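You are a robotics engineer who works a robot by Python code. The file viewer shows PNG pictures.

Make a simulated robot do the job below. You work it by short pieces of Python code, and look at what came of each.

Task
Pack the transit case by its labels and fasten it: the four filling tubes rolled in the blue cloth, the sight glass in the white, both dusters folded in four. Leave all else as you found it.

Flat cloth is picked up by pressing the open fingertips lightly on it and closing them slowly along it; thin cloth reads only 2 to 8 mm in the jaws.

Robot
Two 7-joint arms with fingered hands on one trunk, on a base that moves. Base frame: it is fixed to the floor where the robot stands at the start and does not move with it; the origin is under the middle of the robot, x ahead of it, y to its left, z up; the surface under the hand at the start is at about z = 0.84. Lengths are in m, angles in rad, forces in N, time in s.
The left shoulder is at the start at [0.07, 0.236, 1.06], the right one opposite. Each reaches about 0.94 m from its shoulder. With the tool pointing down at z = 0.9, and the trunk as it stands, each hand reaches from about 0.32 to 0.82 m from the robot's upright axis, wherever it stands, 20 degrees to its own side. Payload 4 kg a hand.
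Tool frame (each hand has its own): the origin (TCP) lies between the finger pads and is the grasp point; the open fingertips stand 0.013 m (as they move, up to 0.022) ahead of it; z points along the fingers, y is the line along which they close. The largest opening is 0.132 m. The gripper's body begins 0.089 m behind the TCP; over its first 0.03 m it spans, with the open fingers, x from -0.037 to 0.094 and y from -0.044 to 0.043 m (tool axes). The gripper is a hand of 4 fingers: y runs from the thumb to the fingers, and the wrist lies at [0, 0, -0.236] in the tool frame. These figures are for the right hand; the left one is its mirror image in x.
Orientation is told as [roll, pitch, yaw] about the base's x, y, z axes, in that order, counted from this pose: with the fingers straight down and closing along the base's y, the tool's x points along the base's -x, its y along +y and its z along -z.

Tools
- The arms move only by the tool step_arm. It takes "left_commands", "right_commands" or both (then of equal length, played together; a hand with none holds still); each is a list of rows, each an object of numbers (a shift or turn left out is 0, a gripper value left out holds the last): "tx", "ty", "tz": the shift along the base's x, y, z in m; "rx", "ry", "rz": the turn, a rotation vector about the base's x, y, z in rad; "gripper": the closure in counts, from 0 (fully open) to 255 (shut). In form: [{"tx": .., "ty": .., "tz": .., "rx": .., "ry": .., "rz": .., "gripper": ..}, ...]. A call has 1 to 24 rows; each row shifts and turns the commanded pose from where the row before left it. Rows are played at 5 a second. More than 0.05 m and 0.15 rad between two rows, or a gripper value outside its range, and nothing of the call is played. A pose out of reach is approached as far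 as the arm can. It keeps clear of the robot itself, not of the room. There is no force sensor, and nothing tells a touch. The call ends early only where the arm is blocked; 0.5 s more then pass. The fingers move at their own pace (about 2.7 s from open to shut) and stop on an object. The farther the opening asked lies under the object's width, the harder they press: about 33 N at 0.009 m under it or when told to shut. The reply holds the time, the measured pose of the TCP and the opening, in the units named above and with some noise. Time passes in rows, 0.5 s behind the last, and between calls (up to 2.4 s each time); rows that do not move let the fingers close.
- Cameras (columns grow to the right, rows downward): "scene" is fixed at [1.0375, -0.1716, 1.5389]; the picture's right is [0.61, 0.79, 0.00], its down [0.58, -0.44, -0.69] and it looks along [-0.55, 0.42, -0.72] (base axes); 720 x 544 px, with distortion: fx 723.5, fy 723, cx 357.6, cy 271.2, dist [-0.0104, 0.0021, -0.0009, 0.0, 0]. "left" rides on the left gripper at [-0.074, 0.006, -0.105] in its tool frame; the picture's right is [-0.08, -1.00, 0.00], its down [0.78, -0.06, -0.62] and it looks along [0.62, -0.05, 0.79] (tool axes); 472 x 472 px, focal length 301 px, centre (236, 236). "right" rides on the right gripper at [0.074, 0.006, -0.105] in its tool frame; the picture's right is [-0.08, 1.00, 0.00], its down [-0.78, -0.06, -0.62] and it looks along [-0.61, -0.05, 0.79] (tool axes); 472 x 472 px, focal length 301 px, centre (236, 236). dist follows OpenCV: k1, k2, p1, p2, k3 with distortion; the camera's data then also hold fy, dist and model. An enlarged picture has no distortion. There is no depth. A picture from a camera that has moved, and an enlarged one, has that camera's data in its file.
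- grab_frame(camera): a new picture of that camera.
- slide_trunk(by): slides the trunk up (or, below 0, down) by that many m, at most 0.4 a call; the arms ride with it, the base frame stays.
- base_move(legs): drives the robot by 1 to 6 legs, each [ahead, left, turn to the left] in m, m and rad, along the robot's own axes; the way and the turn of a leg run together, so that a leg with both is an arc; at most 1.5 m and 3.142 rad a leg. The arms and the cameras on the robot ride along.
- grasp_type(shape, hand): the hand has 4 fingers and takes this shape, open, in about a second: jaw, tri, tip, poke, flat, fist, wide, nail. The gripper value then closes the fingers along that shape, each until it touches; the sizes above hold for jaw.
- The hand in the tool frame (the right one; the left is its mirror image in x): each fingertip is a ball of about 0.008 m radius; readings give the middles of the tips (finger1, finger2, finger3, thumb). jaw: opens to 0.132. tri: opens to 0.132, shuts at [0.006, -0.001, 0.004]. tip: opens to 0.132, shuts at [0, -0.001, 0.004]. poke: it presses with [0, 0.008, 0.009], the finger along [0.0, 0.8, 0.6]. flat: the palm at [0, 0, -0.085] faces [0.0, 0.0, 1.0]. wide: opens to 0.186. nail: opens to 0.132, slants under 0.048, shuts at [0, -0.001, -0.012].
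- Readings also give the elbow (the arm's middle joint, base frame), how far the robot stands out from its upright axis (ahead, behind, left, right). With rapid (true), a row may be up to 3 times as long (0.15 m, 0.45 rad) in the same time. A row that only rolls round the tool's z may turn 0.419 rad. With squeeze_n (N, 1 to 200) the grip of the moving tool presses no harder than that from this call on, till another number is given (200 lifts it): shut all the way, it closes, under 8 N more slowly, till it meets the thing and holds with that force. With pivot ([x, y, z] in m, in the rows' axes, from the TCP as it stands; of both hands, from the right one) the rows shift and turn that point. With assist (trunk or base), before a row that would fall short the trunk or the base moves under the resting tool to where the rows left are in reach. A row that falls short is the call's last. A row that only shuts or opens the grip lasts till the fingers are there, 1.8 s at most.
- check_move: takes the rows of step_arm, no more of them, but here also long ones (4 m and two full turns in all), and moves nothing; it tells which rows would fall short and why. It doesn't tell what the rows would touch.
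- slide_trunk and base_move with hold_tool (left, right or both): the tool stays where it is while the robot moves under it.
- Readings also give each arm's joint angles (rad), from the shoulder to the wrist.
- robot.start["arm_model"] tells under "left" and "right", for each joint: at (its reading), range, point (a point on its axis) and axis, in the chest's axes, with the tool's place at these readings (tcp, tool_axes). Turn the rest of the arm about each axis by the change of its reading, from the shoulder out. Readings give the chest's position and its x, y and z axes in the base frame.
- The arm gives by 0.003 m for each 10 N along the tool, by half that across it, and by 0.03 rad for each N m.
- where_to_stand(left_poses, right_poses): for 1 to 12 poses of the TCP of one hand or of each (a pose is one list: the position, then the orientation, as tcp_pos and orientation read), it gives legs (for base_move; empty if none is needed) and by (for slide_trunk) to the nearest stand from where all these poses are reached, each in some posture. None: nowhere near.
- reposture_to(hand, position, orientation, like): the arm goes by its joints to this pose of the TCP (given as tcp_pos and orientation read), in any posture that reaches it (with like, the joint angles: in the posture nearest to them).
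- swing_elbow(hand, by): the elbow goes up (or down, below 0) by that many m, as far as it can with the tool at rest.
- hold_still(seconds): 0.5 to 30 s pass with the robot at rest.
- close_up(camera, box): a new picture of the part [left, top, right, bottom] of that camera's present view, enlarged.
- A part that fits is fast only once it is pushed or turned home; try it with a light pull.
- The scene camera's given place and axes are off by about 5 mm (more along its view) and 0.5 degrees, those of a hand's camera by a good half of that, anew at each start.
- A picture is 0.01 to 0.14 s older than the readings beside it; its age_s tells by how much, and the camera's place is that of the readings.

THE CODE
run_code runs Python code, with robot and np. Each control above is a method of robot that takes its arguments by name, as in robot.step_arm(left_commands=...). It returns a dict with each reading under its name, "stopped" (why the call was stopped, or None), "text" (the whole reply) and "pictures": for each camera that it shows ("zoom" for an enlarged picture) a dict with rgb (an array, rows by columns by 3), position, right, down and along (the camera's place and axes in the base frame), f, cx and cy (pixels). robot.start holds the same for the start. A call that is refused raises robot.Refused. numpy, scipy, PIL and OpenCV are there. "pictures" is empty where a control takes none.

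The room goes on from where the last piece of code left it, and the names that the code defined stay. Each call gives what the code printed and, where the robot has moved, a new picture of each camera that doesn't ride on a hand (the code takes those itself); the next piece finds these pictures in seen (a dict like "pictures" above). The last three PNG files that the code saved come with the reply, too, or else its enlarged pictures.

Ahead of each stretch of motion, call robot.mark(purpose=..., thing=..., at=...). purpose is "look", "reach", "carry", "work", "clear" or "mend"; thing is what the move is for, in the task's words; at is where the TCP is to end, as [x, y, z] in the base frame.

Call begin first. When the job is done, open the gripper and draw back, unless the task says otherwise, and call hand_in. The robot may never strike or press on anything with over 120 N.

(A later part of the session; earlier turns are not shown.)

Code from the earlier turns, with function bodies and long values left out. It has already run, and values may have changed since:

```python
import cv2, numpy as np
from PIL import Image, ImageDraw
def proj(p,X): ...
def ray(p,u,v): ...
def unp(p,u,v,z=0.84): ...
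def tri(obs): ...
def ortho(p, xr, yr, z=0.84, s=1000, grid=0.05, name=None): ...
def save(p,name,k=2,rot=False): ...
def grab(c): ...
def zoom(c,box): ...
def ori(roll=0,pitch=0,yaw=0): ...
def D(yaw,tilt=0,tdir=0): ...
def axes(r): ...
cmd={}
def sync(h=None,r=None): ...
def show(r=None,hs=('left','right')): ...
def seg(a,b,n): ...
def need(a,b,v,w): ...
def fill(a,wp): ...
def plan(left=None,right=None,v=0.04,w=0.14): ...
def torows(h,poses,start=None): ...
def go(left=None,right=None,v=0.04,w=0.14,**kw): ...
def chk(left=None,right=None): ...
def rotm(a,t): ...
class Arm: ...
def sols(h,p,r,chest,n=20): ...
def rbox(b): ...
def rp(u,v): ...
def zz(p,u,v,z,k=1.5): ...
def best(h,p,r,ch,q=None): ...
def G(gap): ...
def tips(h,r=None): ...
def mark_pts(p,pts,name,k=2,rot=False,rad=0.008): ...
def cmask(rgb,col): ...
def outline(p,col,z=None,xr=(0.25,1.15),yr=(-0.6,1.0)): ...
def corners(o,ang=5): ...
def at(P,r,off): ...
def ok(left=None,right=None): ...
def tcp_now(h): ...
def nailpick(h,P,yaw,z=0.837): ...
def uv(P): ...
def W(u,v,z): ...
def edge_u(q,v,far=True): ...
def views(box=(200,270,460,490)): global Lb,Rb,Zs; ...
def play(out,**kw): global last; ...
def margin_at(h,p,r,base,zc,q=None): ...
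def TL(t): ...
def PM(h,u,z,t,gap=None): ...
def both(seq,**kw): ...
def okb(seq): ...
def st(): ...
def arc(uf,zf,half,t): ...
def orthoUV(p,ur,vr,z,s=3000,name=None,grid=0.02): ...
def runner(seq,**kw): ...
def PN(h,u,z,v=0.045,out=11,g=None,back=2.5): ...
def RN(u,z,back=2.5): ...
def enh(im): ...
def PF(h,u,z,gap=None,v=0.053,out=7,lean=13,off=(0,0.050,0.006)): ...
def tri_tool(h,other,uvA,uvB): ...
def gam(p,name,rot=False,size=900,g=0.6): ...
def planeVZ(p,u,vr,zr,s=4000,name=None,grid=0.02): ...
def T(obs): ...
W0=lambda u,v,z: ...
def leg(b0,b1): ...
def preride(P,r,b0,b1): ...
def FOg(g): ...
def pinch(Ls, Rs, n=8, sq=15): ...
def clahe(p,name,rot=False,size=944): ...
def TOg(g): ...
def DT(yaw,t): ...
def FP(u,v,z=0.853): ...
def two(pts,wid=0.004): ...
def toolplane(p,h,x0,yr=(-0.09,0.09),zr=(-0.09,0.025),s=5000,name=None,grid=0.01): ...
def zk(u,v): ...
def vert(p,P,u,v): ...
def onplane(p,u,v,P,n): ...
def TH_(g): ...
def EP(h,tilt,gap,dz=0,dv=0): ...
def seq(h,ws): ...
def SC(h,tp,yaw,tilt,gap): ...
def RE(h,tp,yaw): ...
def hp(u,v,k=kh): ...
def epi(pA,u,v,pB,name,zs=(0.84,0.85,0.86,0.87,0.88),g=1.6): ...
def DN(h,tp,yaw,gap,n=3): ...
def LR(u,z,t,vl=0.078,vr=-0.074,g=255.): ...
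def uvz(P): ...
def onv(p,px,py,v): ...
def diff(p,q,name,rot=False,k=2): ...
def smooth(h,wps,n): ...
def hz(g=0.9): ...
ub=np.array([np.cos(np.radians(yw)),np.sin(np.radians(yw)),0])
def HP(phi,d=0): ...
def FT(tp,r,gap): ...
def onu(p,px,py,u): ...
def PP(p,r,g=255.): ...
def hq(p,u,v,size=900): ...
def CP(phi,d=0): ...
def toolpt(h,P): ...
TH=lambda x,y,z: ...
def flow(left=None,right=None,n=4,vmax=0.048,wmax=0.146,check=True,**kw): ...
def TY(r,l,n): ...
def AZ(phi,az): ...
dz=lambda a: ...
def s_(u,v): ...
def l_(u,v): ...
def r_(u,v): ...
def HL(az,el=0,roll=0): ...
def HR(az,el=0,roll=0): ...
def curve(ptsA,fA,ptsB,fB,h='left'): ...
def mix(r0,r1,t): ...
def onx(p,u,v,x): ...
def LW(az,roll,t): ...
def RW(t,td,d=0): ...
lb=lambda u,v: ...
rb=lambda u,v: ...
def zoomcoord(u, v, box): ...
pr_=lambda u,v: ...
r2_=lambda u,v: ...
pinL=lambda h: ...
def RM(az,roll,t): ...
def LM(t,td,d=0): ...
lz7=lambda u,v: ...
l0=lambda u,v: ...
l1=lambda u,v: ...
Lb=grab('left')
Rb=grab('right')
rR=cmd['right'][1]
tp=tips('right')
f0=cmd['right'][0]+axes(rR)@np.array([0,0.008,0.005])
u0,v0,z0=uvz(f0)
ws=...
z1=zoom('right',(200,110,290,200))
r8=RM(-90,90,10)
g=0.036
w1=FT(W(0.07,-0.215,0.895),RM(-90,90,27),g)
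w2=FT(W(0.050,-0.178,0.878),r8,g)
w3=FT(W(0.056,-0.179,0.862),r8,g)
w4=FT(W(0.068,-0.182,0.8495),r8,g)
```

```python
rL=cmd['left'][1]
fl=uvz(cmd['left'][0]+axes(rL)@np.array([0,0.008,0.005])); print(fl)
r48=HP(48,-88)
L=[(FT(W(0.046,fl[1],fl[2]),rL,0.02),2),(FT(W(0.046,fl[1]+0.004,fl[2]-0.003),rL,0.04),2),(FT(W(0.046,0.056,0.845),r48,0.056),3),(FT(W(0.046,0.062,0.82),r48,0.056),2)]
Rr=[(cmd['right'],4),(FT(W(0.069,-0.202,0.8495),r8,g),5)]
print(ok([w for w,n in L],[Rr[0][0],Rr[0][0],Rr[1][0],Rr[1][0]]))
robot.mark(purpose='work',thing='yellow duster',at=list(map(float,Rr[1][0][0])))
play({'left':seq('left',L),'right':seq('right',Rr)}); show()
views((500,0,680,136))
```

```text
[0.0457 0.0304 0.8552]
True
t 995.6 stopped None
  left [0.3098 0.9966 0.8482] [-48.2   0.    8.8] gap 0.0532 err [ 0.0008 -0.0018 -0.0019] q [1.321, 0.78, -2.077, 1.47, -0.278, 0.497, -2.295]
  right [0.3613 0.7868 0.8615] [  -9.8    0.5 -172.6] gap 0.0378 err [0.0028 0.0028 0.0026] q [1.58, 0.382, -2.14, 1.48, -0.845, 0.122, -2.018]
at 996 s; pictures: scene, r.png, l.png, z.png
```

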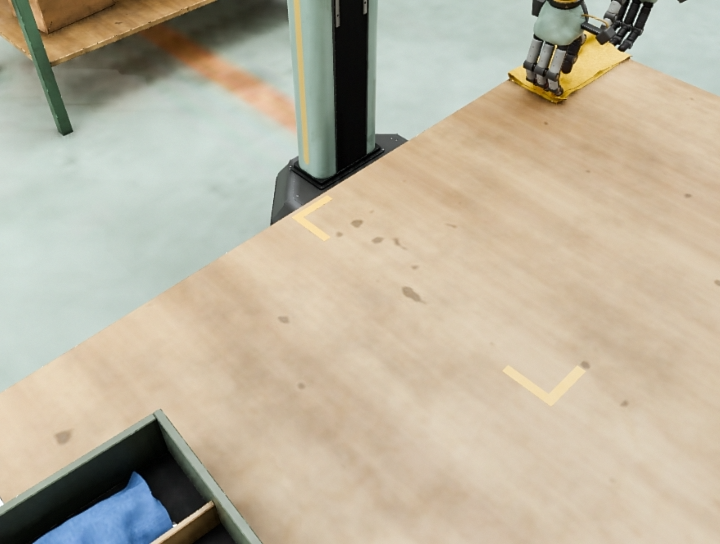

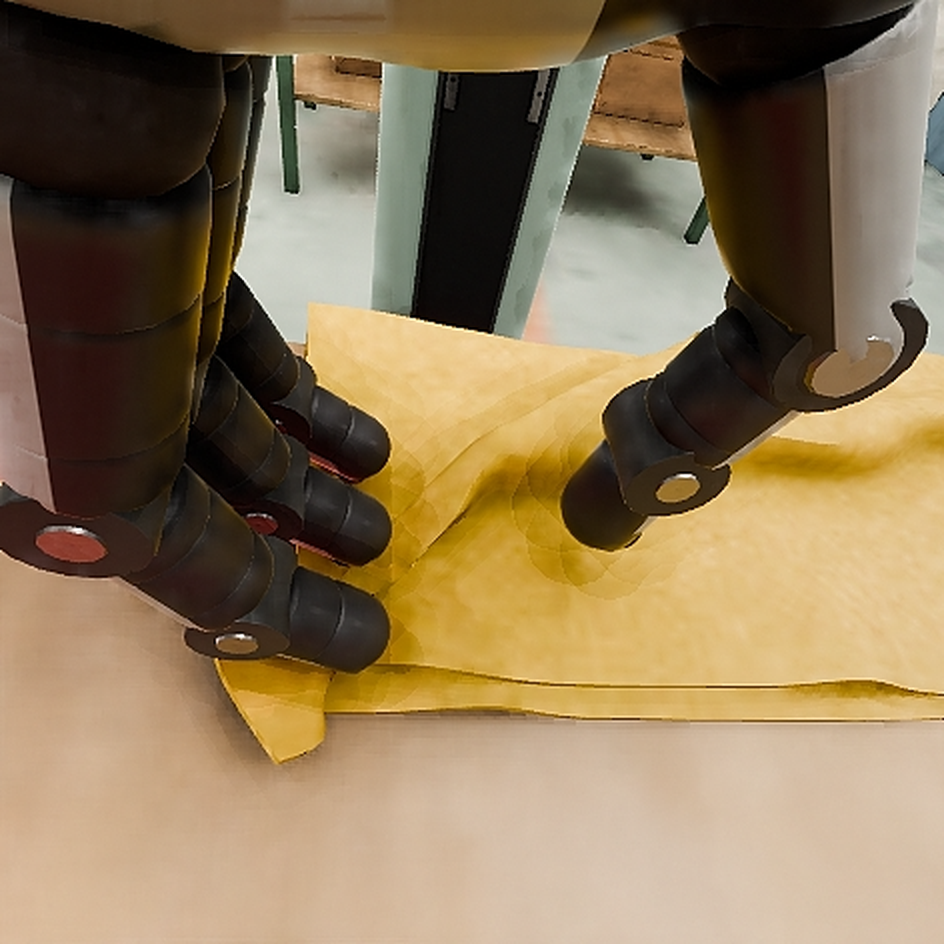

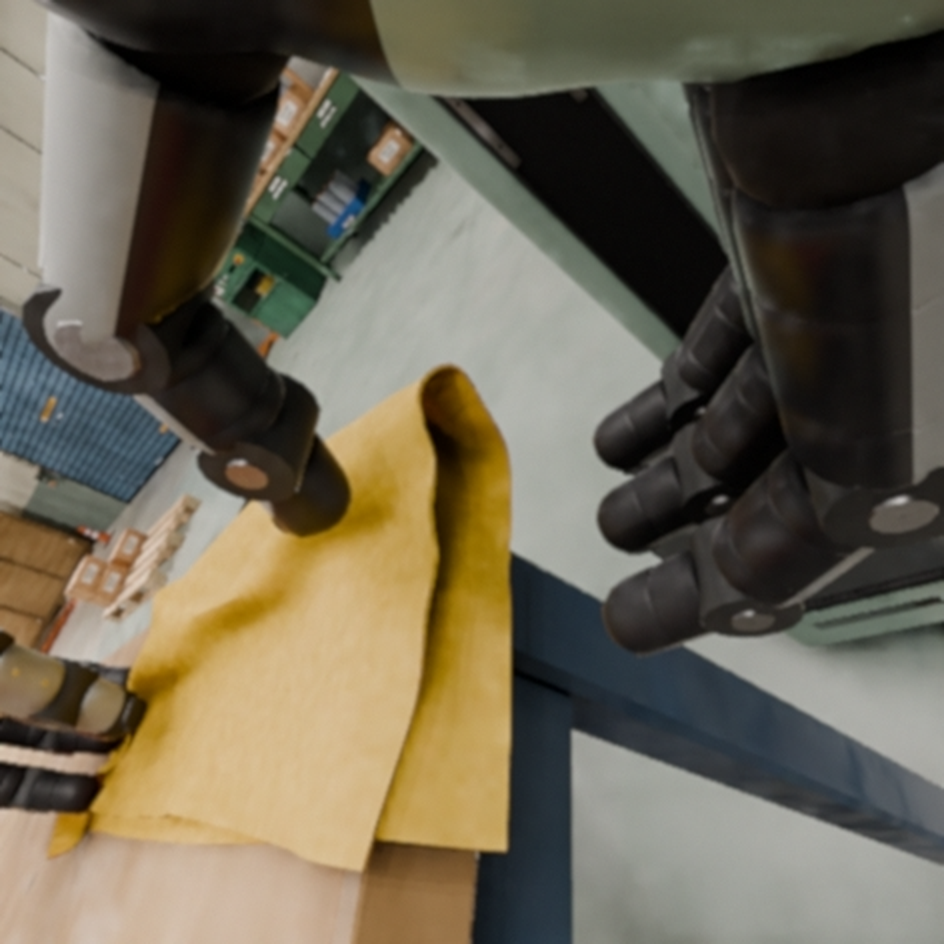

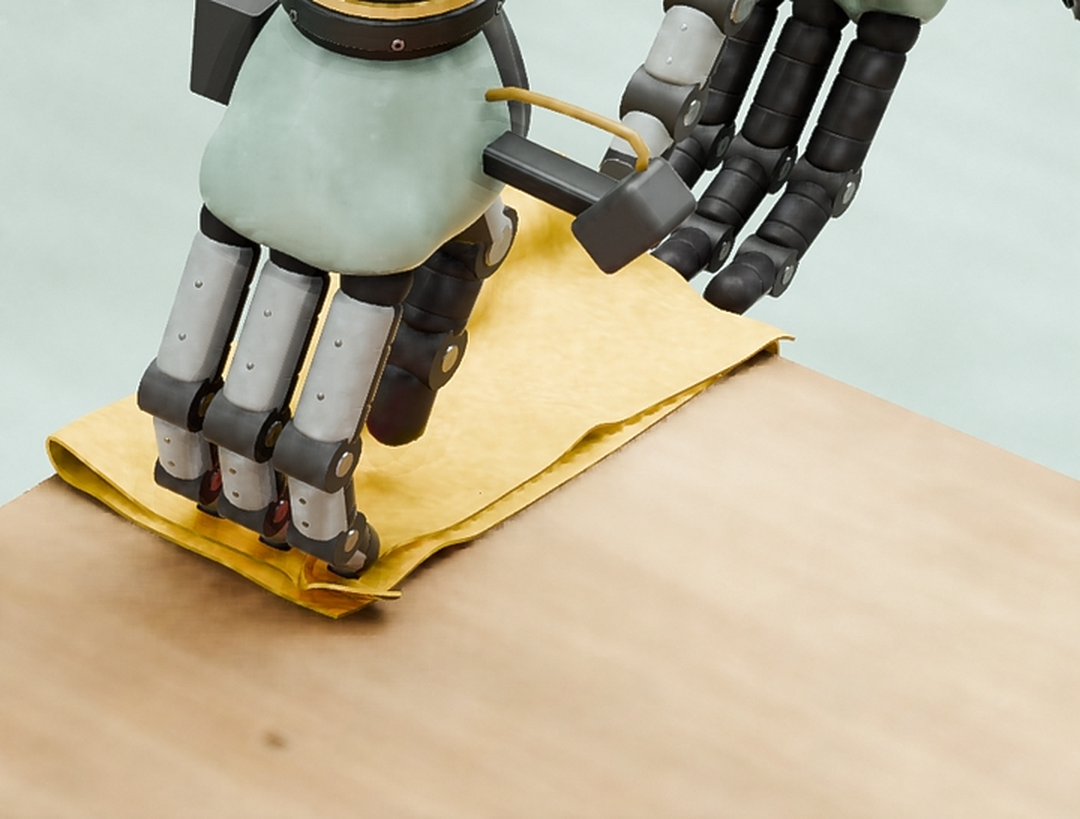

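```python
Lz=Lb;Rz=Rb
T([s_(795,338),l_(363,871)])
print(uvz(unp(*s_(778,355),0.84)))
def atu(o,u):
    p=o[0]; d=ray(*o); t=(u-uv(p['position'])[0])/(d[:2]@ub[:2]); return uvz(p['position']+t*d)
for u in (0.11,0.118,0.125): print('bottom corner',atu(l_(508,852),u))
print('cam',uvz(Lb['position']))
for px,u in [((510,700),0.08),((510,700),0.07),((510,560),0.04),((510,560),0.03),((505,450),0.0),((505,450),-0.01),((450,365),-0.015)]: print('bottom',px,atu(l_(*px),u))
for px,u in [((418,700),0.08),((437,560),0.045),((437,560),0.035),((432,450),0.01),((432,450),0.0)]: print('top',px,atu(l_(*px),u))
im=Image.open('l.png').convert('RGB'); from PIL import ImageDraw
d=ImageDraw.Draw(im)
def pl(P):
    q=proj(Lb,P); return (944-2*q[0],944-2*q[1])
for (v,z,c) in [(0.005,0.838,'red'),(0.005,0.806,'red'),(0.02,0.82,'cyan'),(0.03,0.82,'blue'),(0.02,0.845,'lime')]:
    d.line([pl(W(u,v,z)) for u in np.arange(0,0.131,0.01)],fill=c,width=1)
    for u in (0,0.023,0.046,0.069,0.12): x,y=pl(W(u,v,z)); d.ellipse([x-3,y-3,x+3,y+3],outline=c)
im.save('l.png')
print([uvz(t) for t in tips('left')])
```

```text
[0.3794 0.9768 0.8397] [0.1138 0.0115] [0.0005 0.0005]
[ 0.1162 -0.002   0.84  ]
bottom corner [0.11   0.0485 0.8385]
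bottom corner [0.118  0.1177 0.9057]
bottom corner [0.125  0.1783 0.9645]
cam [0.119  0.1262 0.9139]
bottom (510, 700) [0.08   0.0293 0.8216]
bottom (510, 700) [0.07   0.0044 0.798 ]
bottom (510, 560) [0.04   0.0199 0.8157]
bottom (510, 560) [0.03   0.0065 0.8032]
bottom (505, 450) [0.     0.0156 0.8169]
bottom (505, 450) [-0.01    0.0063  0.8087]
bottom (450, 365) [-0.015   0.0184  0.8442]
top (418, 700) [0.08   0.0105 0.8324]
top (437, 560) [0.045  0.0117 0.8337]
top (437, 560) [ 0.035  -0.0038  0.8229]
top (432, 450) [0.01   0.0088 0.8392]
top (432, 450) [-0.     -0.002   0.8324]
[array([0.0697, 0.0606, 0.8187]), array([0.0472, 0.0589, 0.8186]), array([0.0242, 0.059 , 0.8186]), array([0.0476, 0.0133, 0.8717])]
at 996 s; pictures: l.png
```

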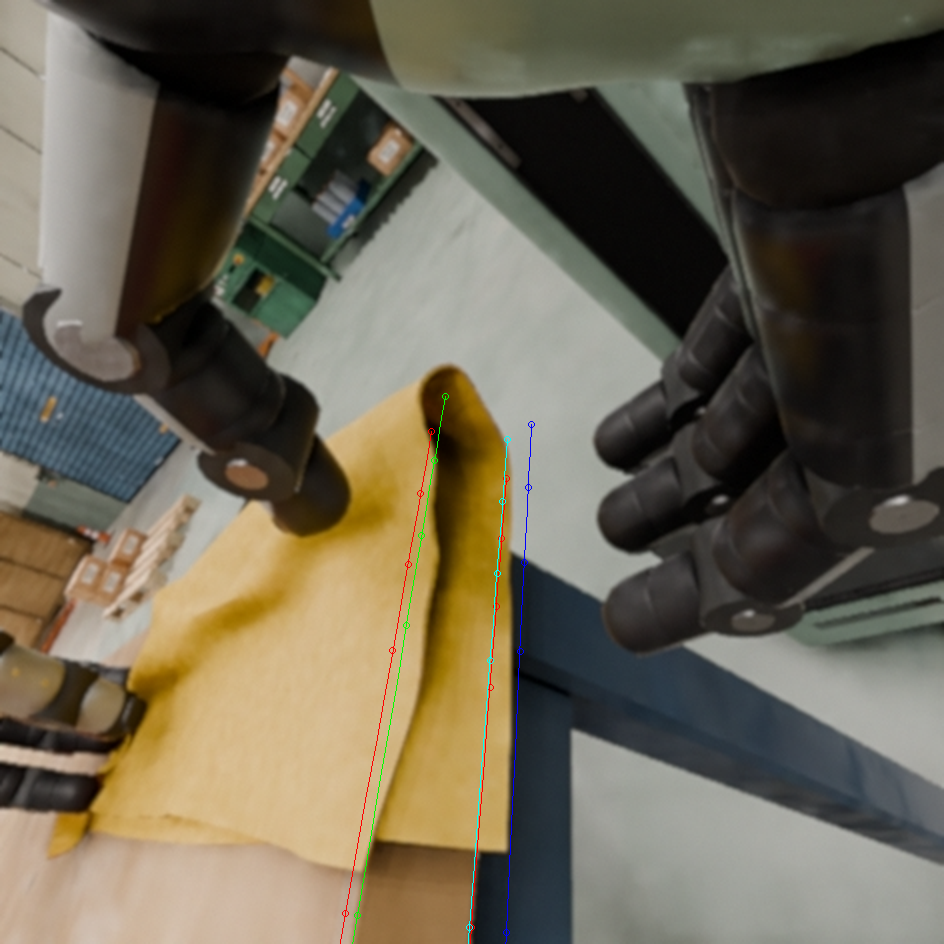

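```python
Lprev=Lb
w=FT(W(0.046,0.046,0.792),r48,0.078)
print(uvz(w[0]+axes(r48)@np.array([0,-0.039-0.0095,0.004])))
robot.mark(purpose='reach',thing='yellow duster',at=list(map(float,w[0])))
play({'left':seq('left',[(FT(W(0.046,0.058,0.806),r48,0.072),2),(w,2)])}); show(hs=('left',))
views((500,0,680,136))
```

```text
[ 0.0482 -0.0171  0.8636]
t 997.3 stopped None
  left [0.3124 0.9765 0.8287] [-48.1   0.    8.9] gap 0.0759 err [ 0.0002  0.0013 -0.0016] q [1.272, 0.721, -2.065, 1.429, -0.253, 0.469, -2.286]
at 997 s; pictures: scene, r.png, l.png, z.png
```

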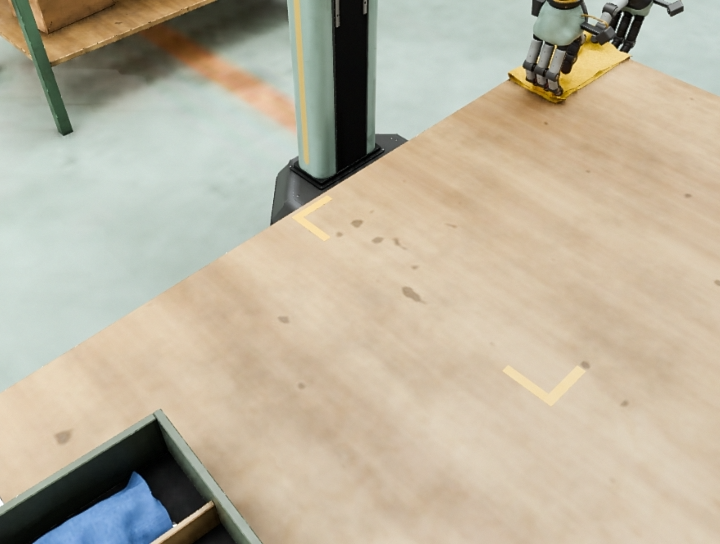

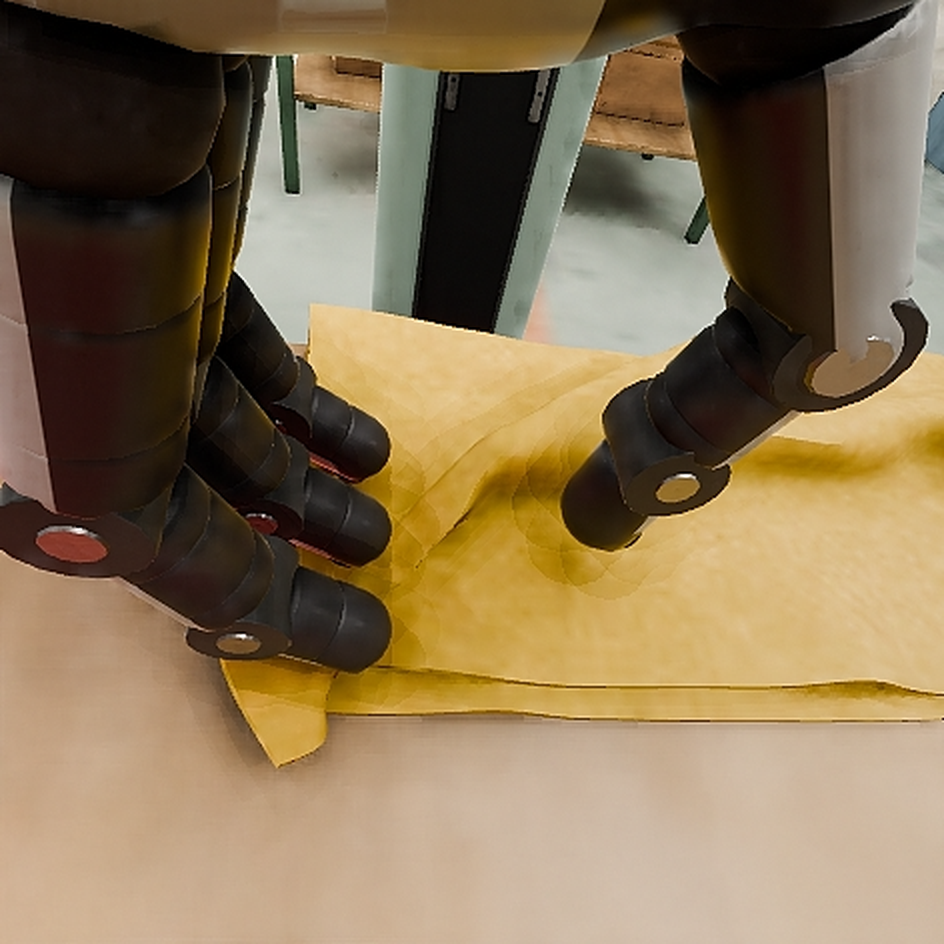

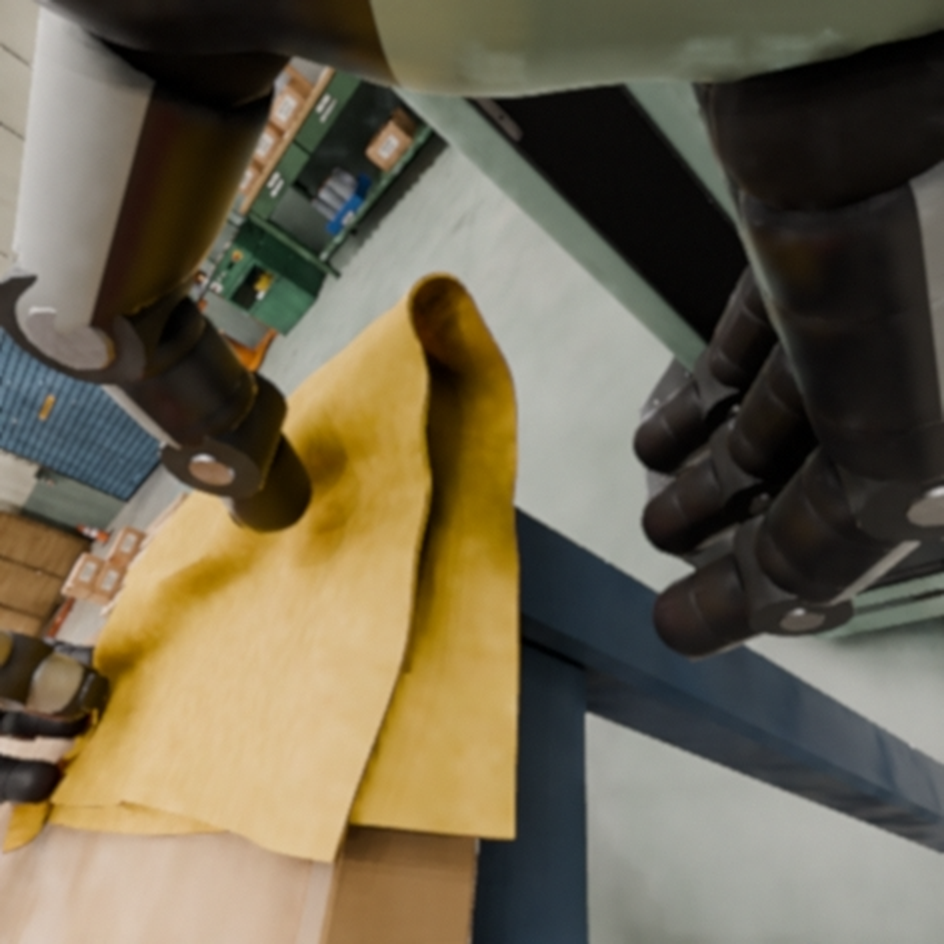

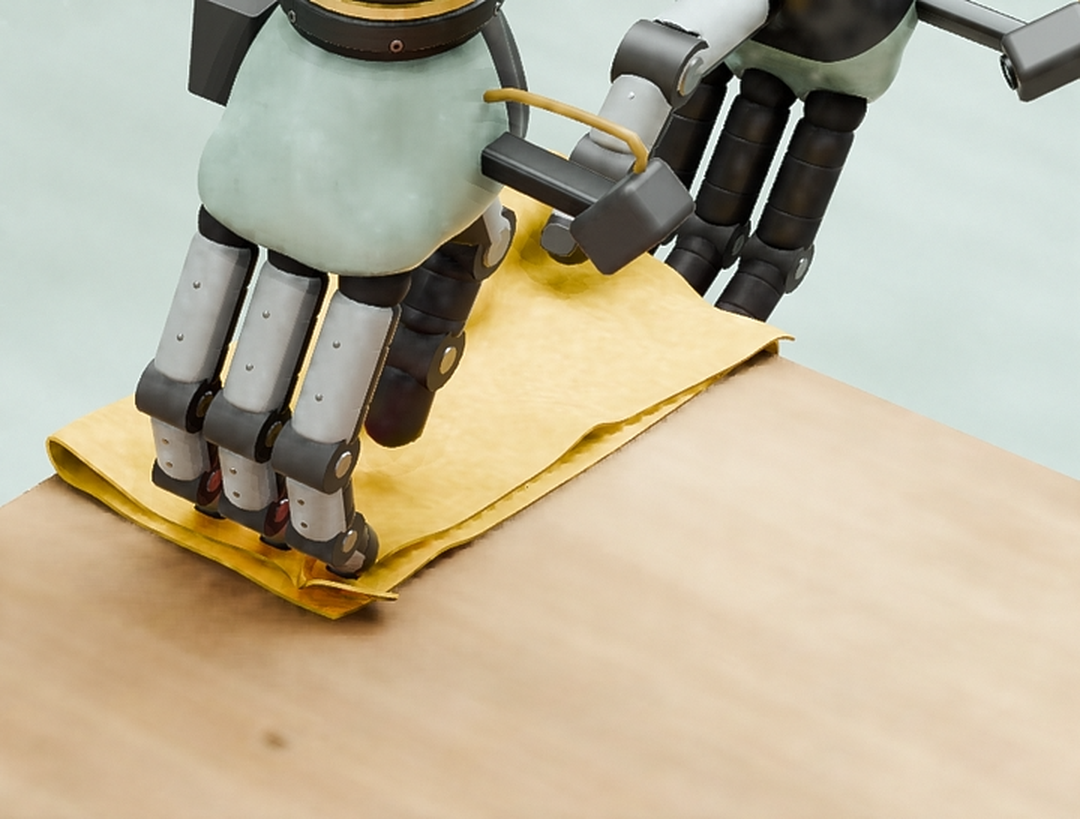

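```python
Lz=Lb;Rz=Rb
lp=lambda u,v:(Lprev,)+rp(u,v)
T([lp(450,365),l_(441,273)]);T([lp(508,852),l_(515,838)]);T([lp(363,871),l_(333,862)]);T([lp(505,450),l_(513,390)])
for nm,o in [('bot far-right',s_(335,617)),('bot right mid',s_(200,555)),('bot right near',s_(90,497))]: print(nm,uvz(unp(*o,0.84)))
print('spine right',uvz(unp(*s_(48,440),0.85)))
T([s_(48,438),r_(311,304)]); T([s_(397,595),r_(277,766)])
for p in [(330,715),(600,718),(900,720)]: print(uvz(unp(*r_(*p),0.84)))
for p in [(400,667),(600,686),(900,685)]: print('top',uvz(unp(*r_(*p),0.843)))
for px,u in [((518,700),0.08),((518,700),0.085),((518,560),0.05),((518,560),0.055),((515,450),0.02),((515,450),0.025)]: print('bottom',px,atu(l_(*px),u))
for px in [(395,700),(422,560),(430,450),(425,350)]: print('top',px,uvz(unp(*l_(*px),0.84)))
```

```text
[0.2607 0.9775 0.8504] [-0.0038  0.0269] [0.0005 0.0005]
[0.3712 0.9864 0.8128] [0.107 0.022] [0. 0.]
[0.3797 0.9684 0.8345] [0.1131 0.0031] [0.0001 0.0001]
[0.2555 0.9546 0.8066] [-0.0119  0.0049] [0.0007 0.0007]
bot far-right [ 0.1033 -0.2205  0.84  ]
bot right mid [ 0.057  -0.2217  0.84  ]
bot right near [ 0.0156 -0.2194  0.84  ]
spine right [-0.0035 -0.2173  0.85  ]
[0.2903 0.7367 0.8494] [-0.0046 -0.2156] [0.0001 0.0001]
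[0.4114 0.7566 0.8488] [ 0.118  -0.2111] [0.0019 0.0019]
[ 0.1092 -0.2026  0.84  ]
[ 0.1112 -0.1477  0.84  ]
[ 0.1135 -0.0761  0.84  ]
top [ 0.1011 -0.1893  0.843 ]
top [ 0.1056 -0.1475  0.843 ]
top [ 0.1066 -0.0746  0.843 ]
bottom (518, 700) [0.08   0.0097 0.8016]
bottom (518, 700) [0.085  0.0218 0.8135]
bottom (518, 560) [0.05   0.0132 0.8073]
bottom (518, 560) [0.055  0.0198 0.8136]
bottom (515, 450) [0.02   0.0143 0.8117]
bottom (515, 450) [0.025  0.0188 0.8158]
top (395, 700) [0.092  0.0214 0.84  ]
top (422, 560) [0.0674 0.0224 0.84  ]
top (430, 450) [0.0397 0.0186 0.84  ]
top (425, 350) [-0.0002  0.0076  0.84  ]
at 997 s; pictures: none, as the robot has not moved
```

```python
uu=0.050
ws=[(FT(W(uu,0.024,0.794),r48,0.076),2),(FT(W(uu,0.011,0.796),r48,0.074),2),(FT(W(uu,0.0135,0.806),r48,0.062),2),(FT(W(uu,0.0145,0.826),r48,0.040),4)]
print(ok([w for w,n in ws]))
robot.mark(purpose='reach',thing='yellow duster',at=list(map(float,ws[-1][0][0])))
play({'left':seq('left',ws)}); show(hs=('left',))
print([uvz(t) for t in tips('left')])
views((500,0,680,136))
```

```text
True
t 999.8 stopped None
  left [0.3188 0.9553 0.8499] [-48.1   0.    8.9] gap 0.0448 err [ 0.0007 -0.0017 -0.0003] q [1.307, 0.71, -2.04, 1.475, -0.284, 0.435, -2.25]
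[array([0.0731, 0.0134, 0.8263]), array([0.05  , 0.0131, 0.8244]), array([0.0273, 0.0192, 0.8181]), array([ 0.0518, -0.0235,  0.8695])]
at 1000 s; pictures: scene, r.png, l.png, z.png
```

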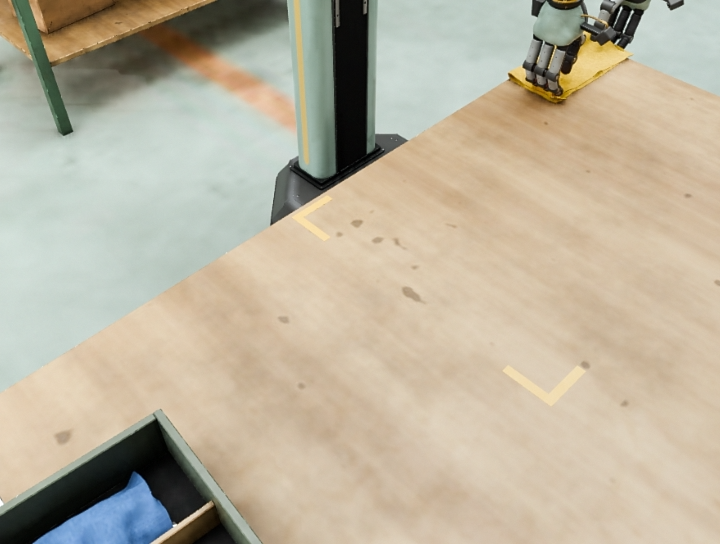

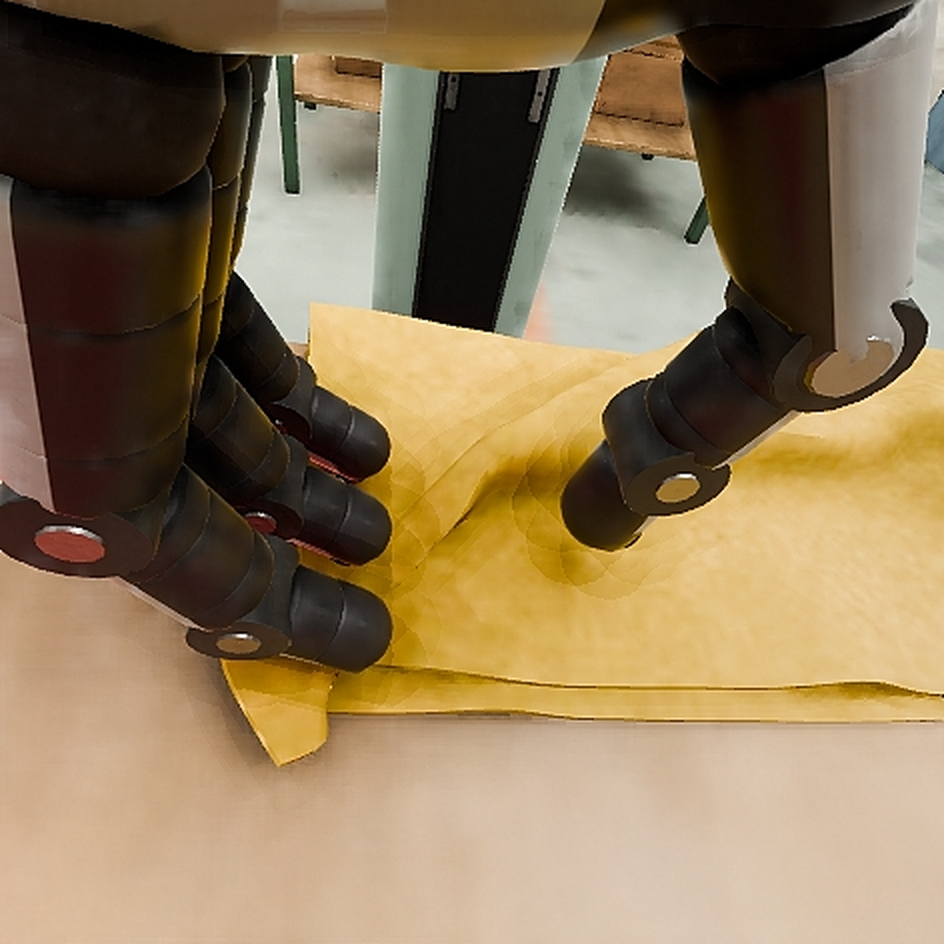

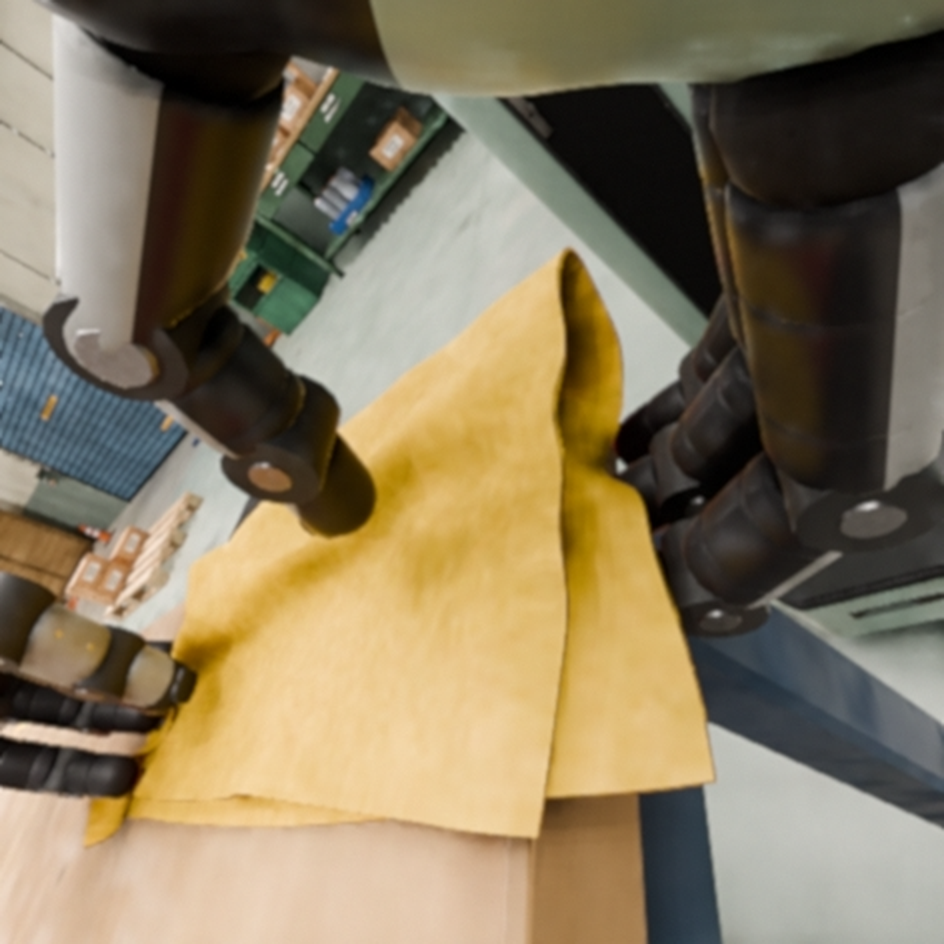

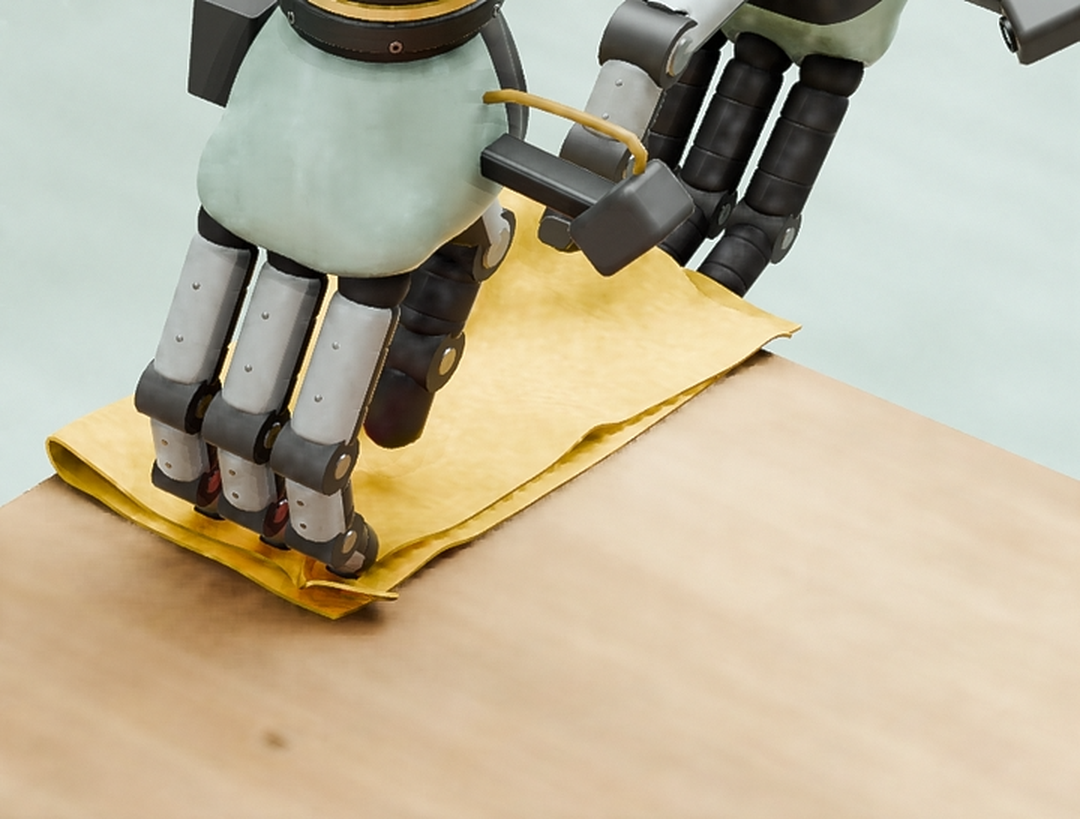

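```python
z1=zoom('left',(110,190,230,310)); gam(z1,'z1.png',rot=True,size=900,g=0.6)
Lz=Lb
T([s_(801,328),l_(537,837)]); T([s_(790,336),l_(714,780)])
for t in tips('left'):
    q=proj(z1,t); H_=z1['rgb'].shape[0]; print(((H_-q)*900/H_).round(0))
```

```text
[0.3783 0.9797 0.8419] [0.1131 0.0145] [0.0008 0.0008]
[0.366  0.9979 0.8267] [0.1032 0.034 ] [0.0001 0.0001]
[ 421. 1100.]
[428. 743.]
[556. 454.]
[-558.  662.]
at 1000 s; pictures: z1.png
```

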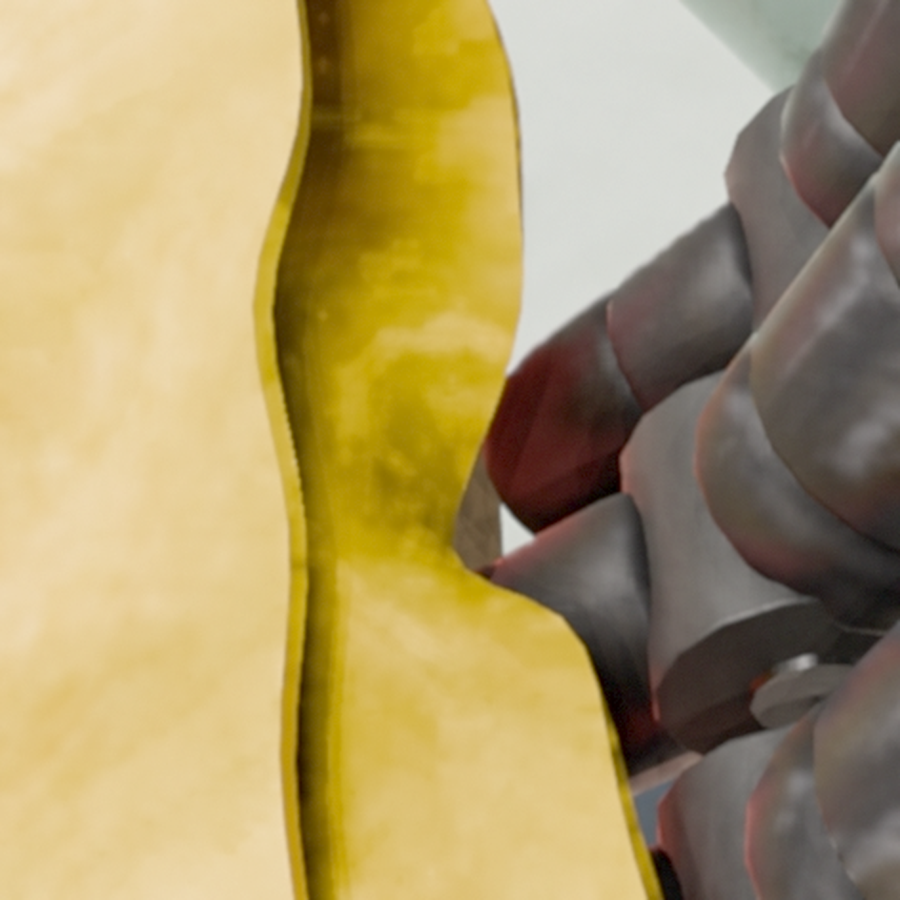

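```python
ws=[(FT(W(uu+0.002,0.0145,0.812),r48,0.052),3),(FT(W(uu+0.003,0.0135,0.804),r48,0.060),2),(FT(W(uu+0.003,0.0125,0.804),r48,0.060),1),(FT(W(uu+0.002,0.0135,0.814),r48,0.052),2),(FT(W(uu,0.0145,0.826),r48,0.040),3)]
robot.mark(purpose='mend',thing='yellow duster',at=list(map(float,ws[-1][0][0])))
play({'left':seq('left',ws)}); show(hs=('left',))
print([uvz(t) for t in tips('left')])
Zs=zoom('scene',(500,0,680,136)); save(Zs,'z.png',k=1.5); Lz=Lb=grab('left'); save(Lb,'l.png',rot=True)
```

```text
t 1002.5 stopped None
  left [0.3183 0.9572 0.8498] [-48.1   0.    8.9] gap 0.04 err [ 0.0002  0.0002 -0.0004] q [1.304, 0.717, -2.04, 1.477, -0.286, 0.435, -2.255]
[array([0.0728, 0.0154, 0.8262]), array([0.0507, 0.0147, 0.8264]), array([0.0267, 0.0142, 0.8252]), array([ 0.0515, -0.021 ,  0.868 ])]
at 1003 s; pictures: scene, z.png, l.png
```

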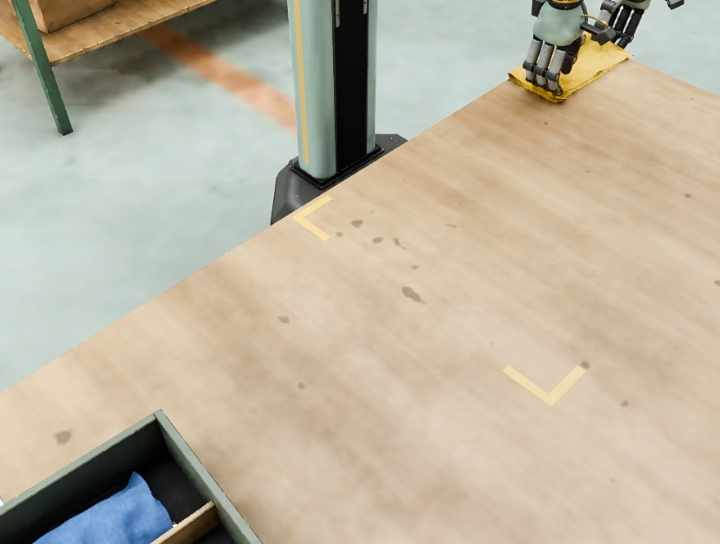

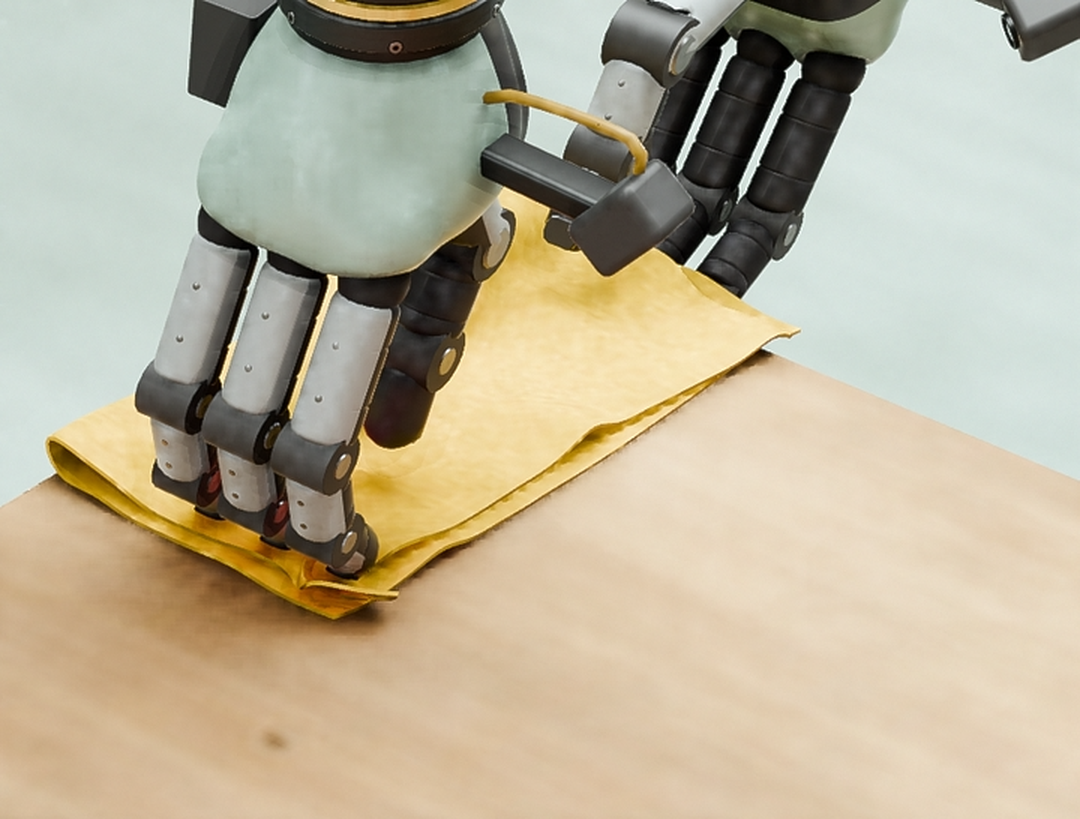

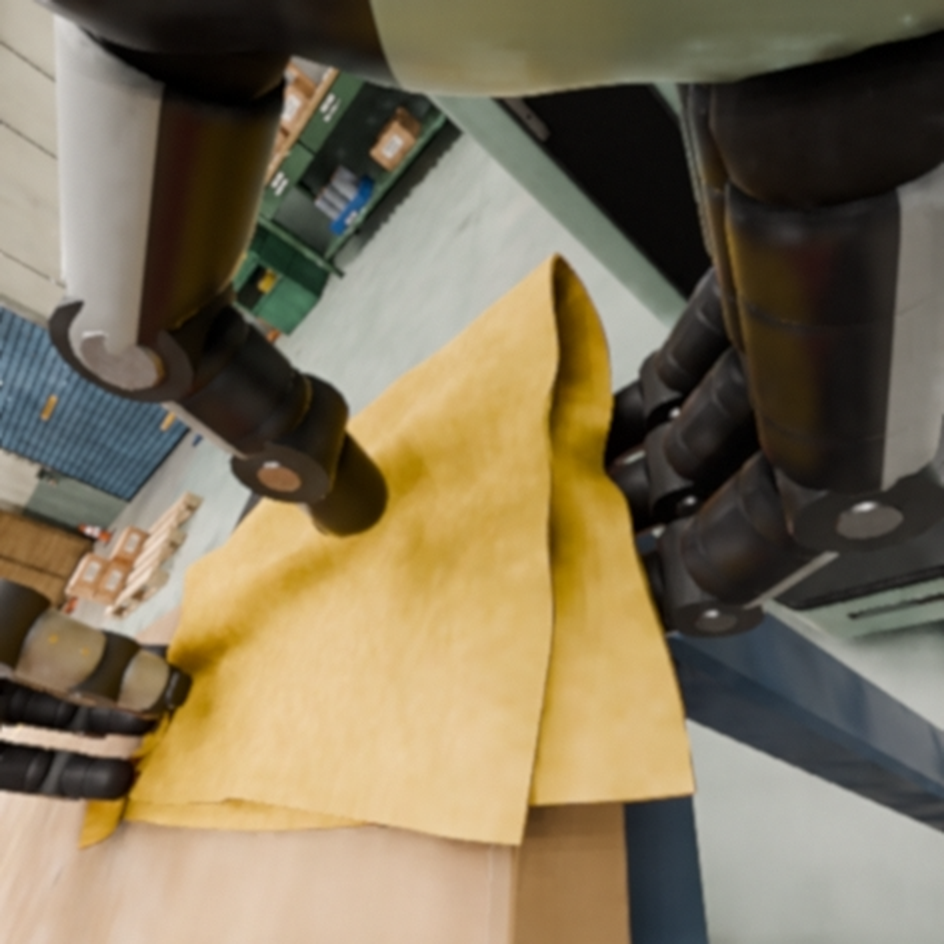

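```python
ws=[(FT(W(uu,0.0145,0.836),r48,0.024),3),(FT(W(uu,0.013,0.843),r48,0.011),2),(FT(W(uu,0.012,0.846),r48,0.0),2),(FT(W(uu,0.012,0.846),r48,0.0),1)]
robot.mark(purpose='reach',thing='yellow duster',at=list(map(float,ws[-1][0][0])))
play({'left':seq('left',ws)}); show(hs=('left',))
print([uvz(t) for t in tips('left')])
views((500,0,680,136))
```

```text
t 1004.6 stopped None
  left [0.3148 0.9696 0.8553] [-48.1   0.    8.9] gap 0.0 err [-0.0014  0.0018  0.    ] q [1.319, 0.742, -2.044, 1.487, -0.297, 0.45, -2.264]
[array([0.0726, 0.0119, 0.8471]), array([0.0485, 0.0142, 0.8453]), array([0.0262, 0.0125, 0.8454]), array([0.0492, 0.003 , 0.8603])]
at 1006 s; pictures: scene, r.png, l.png, z.png
```

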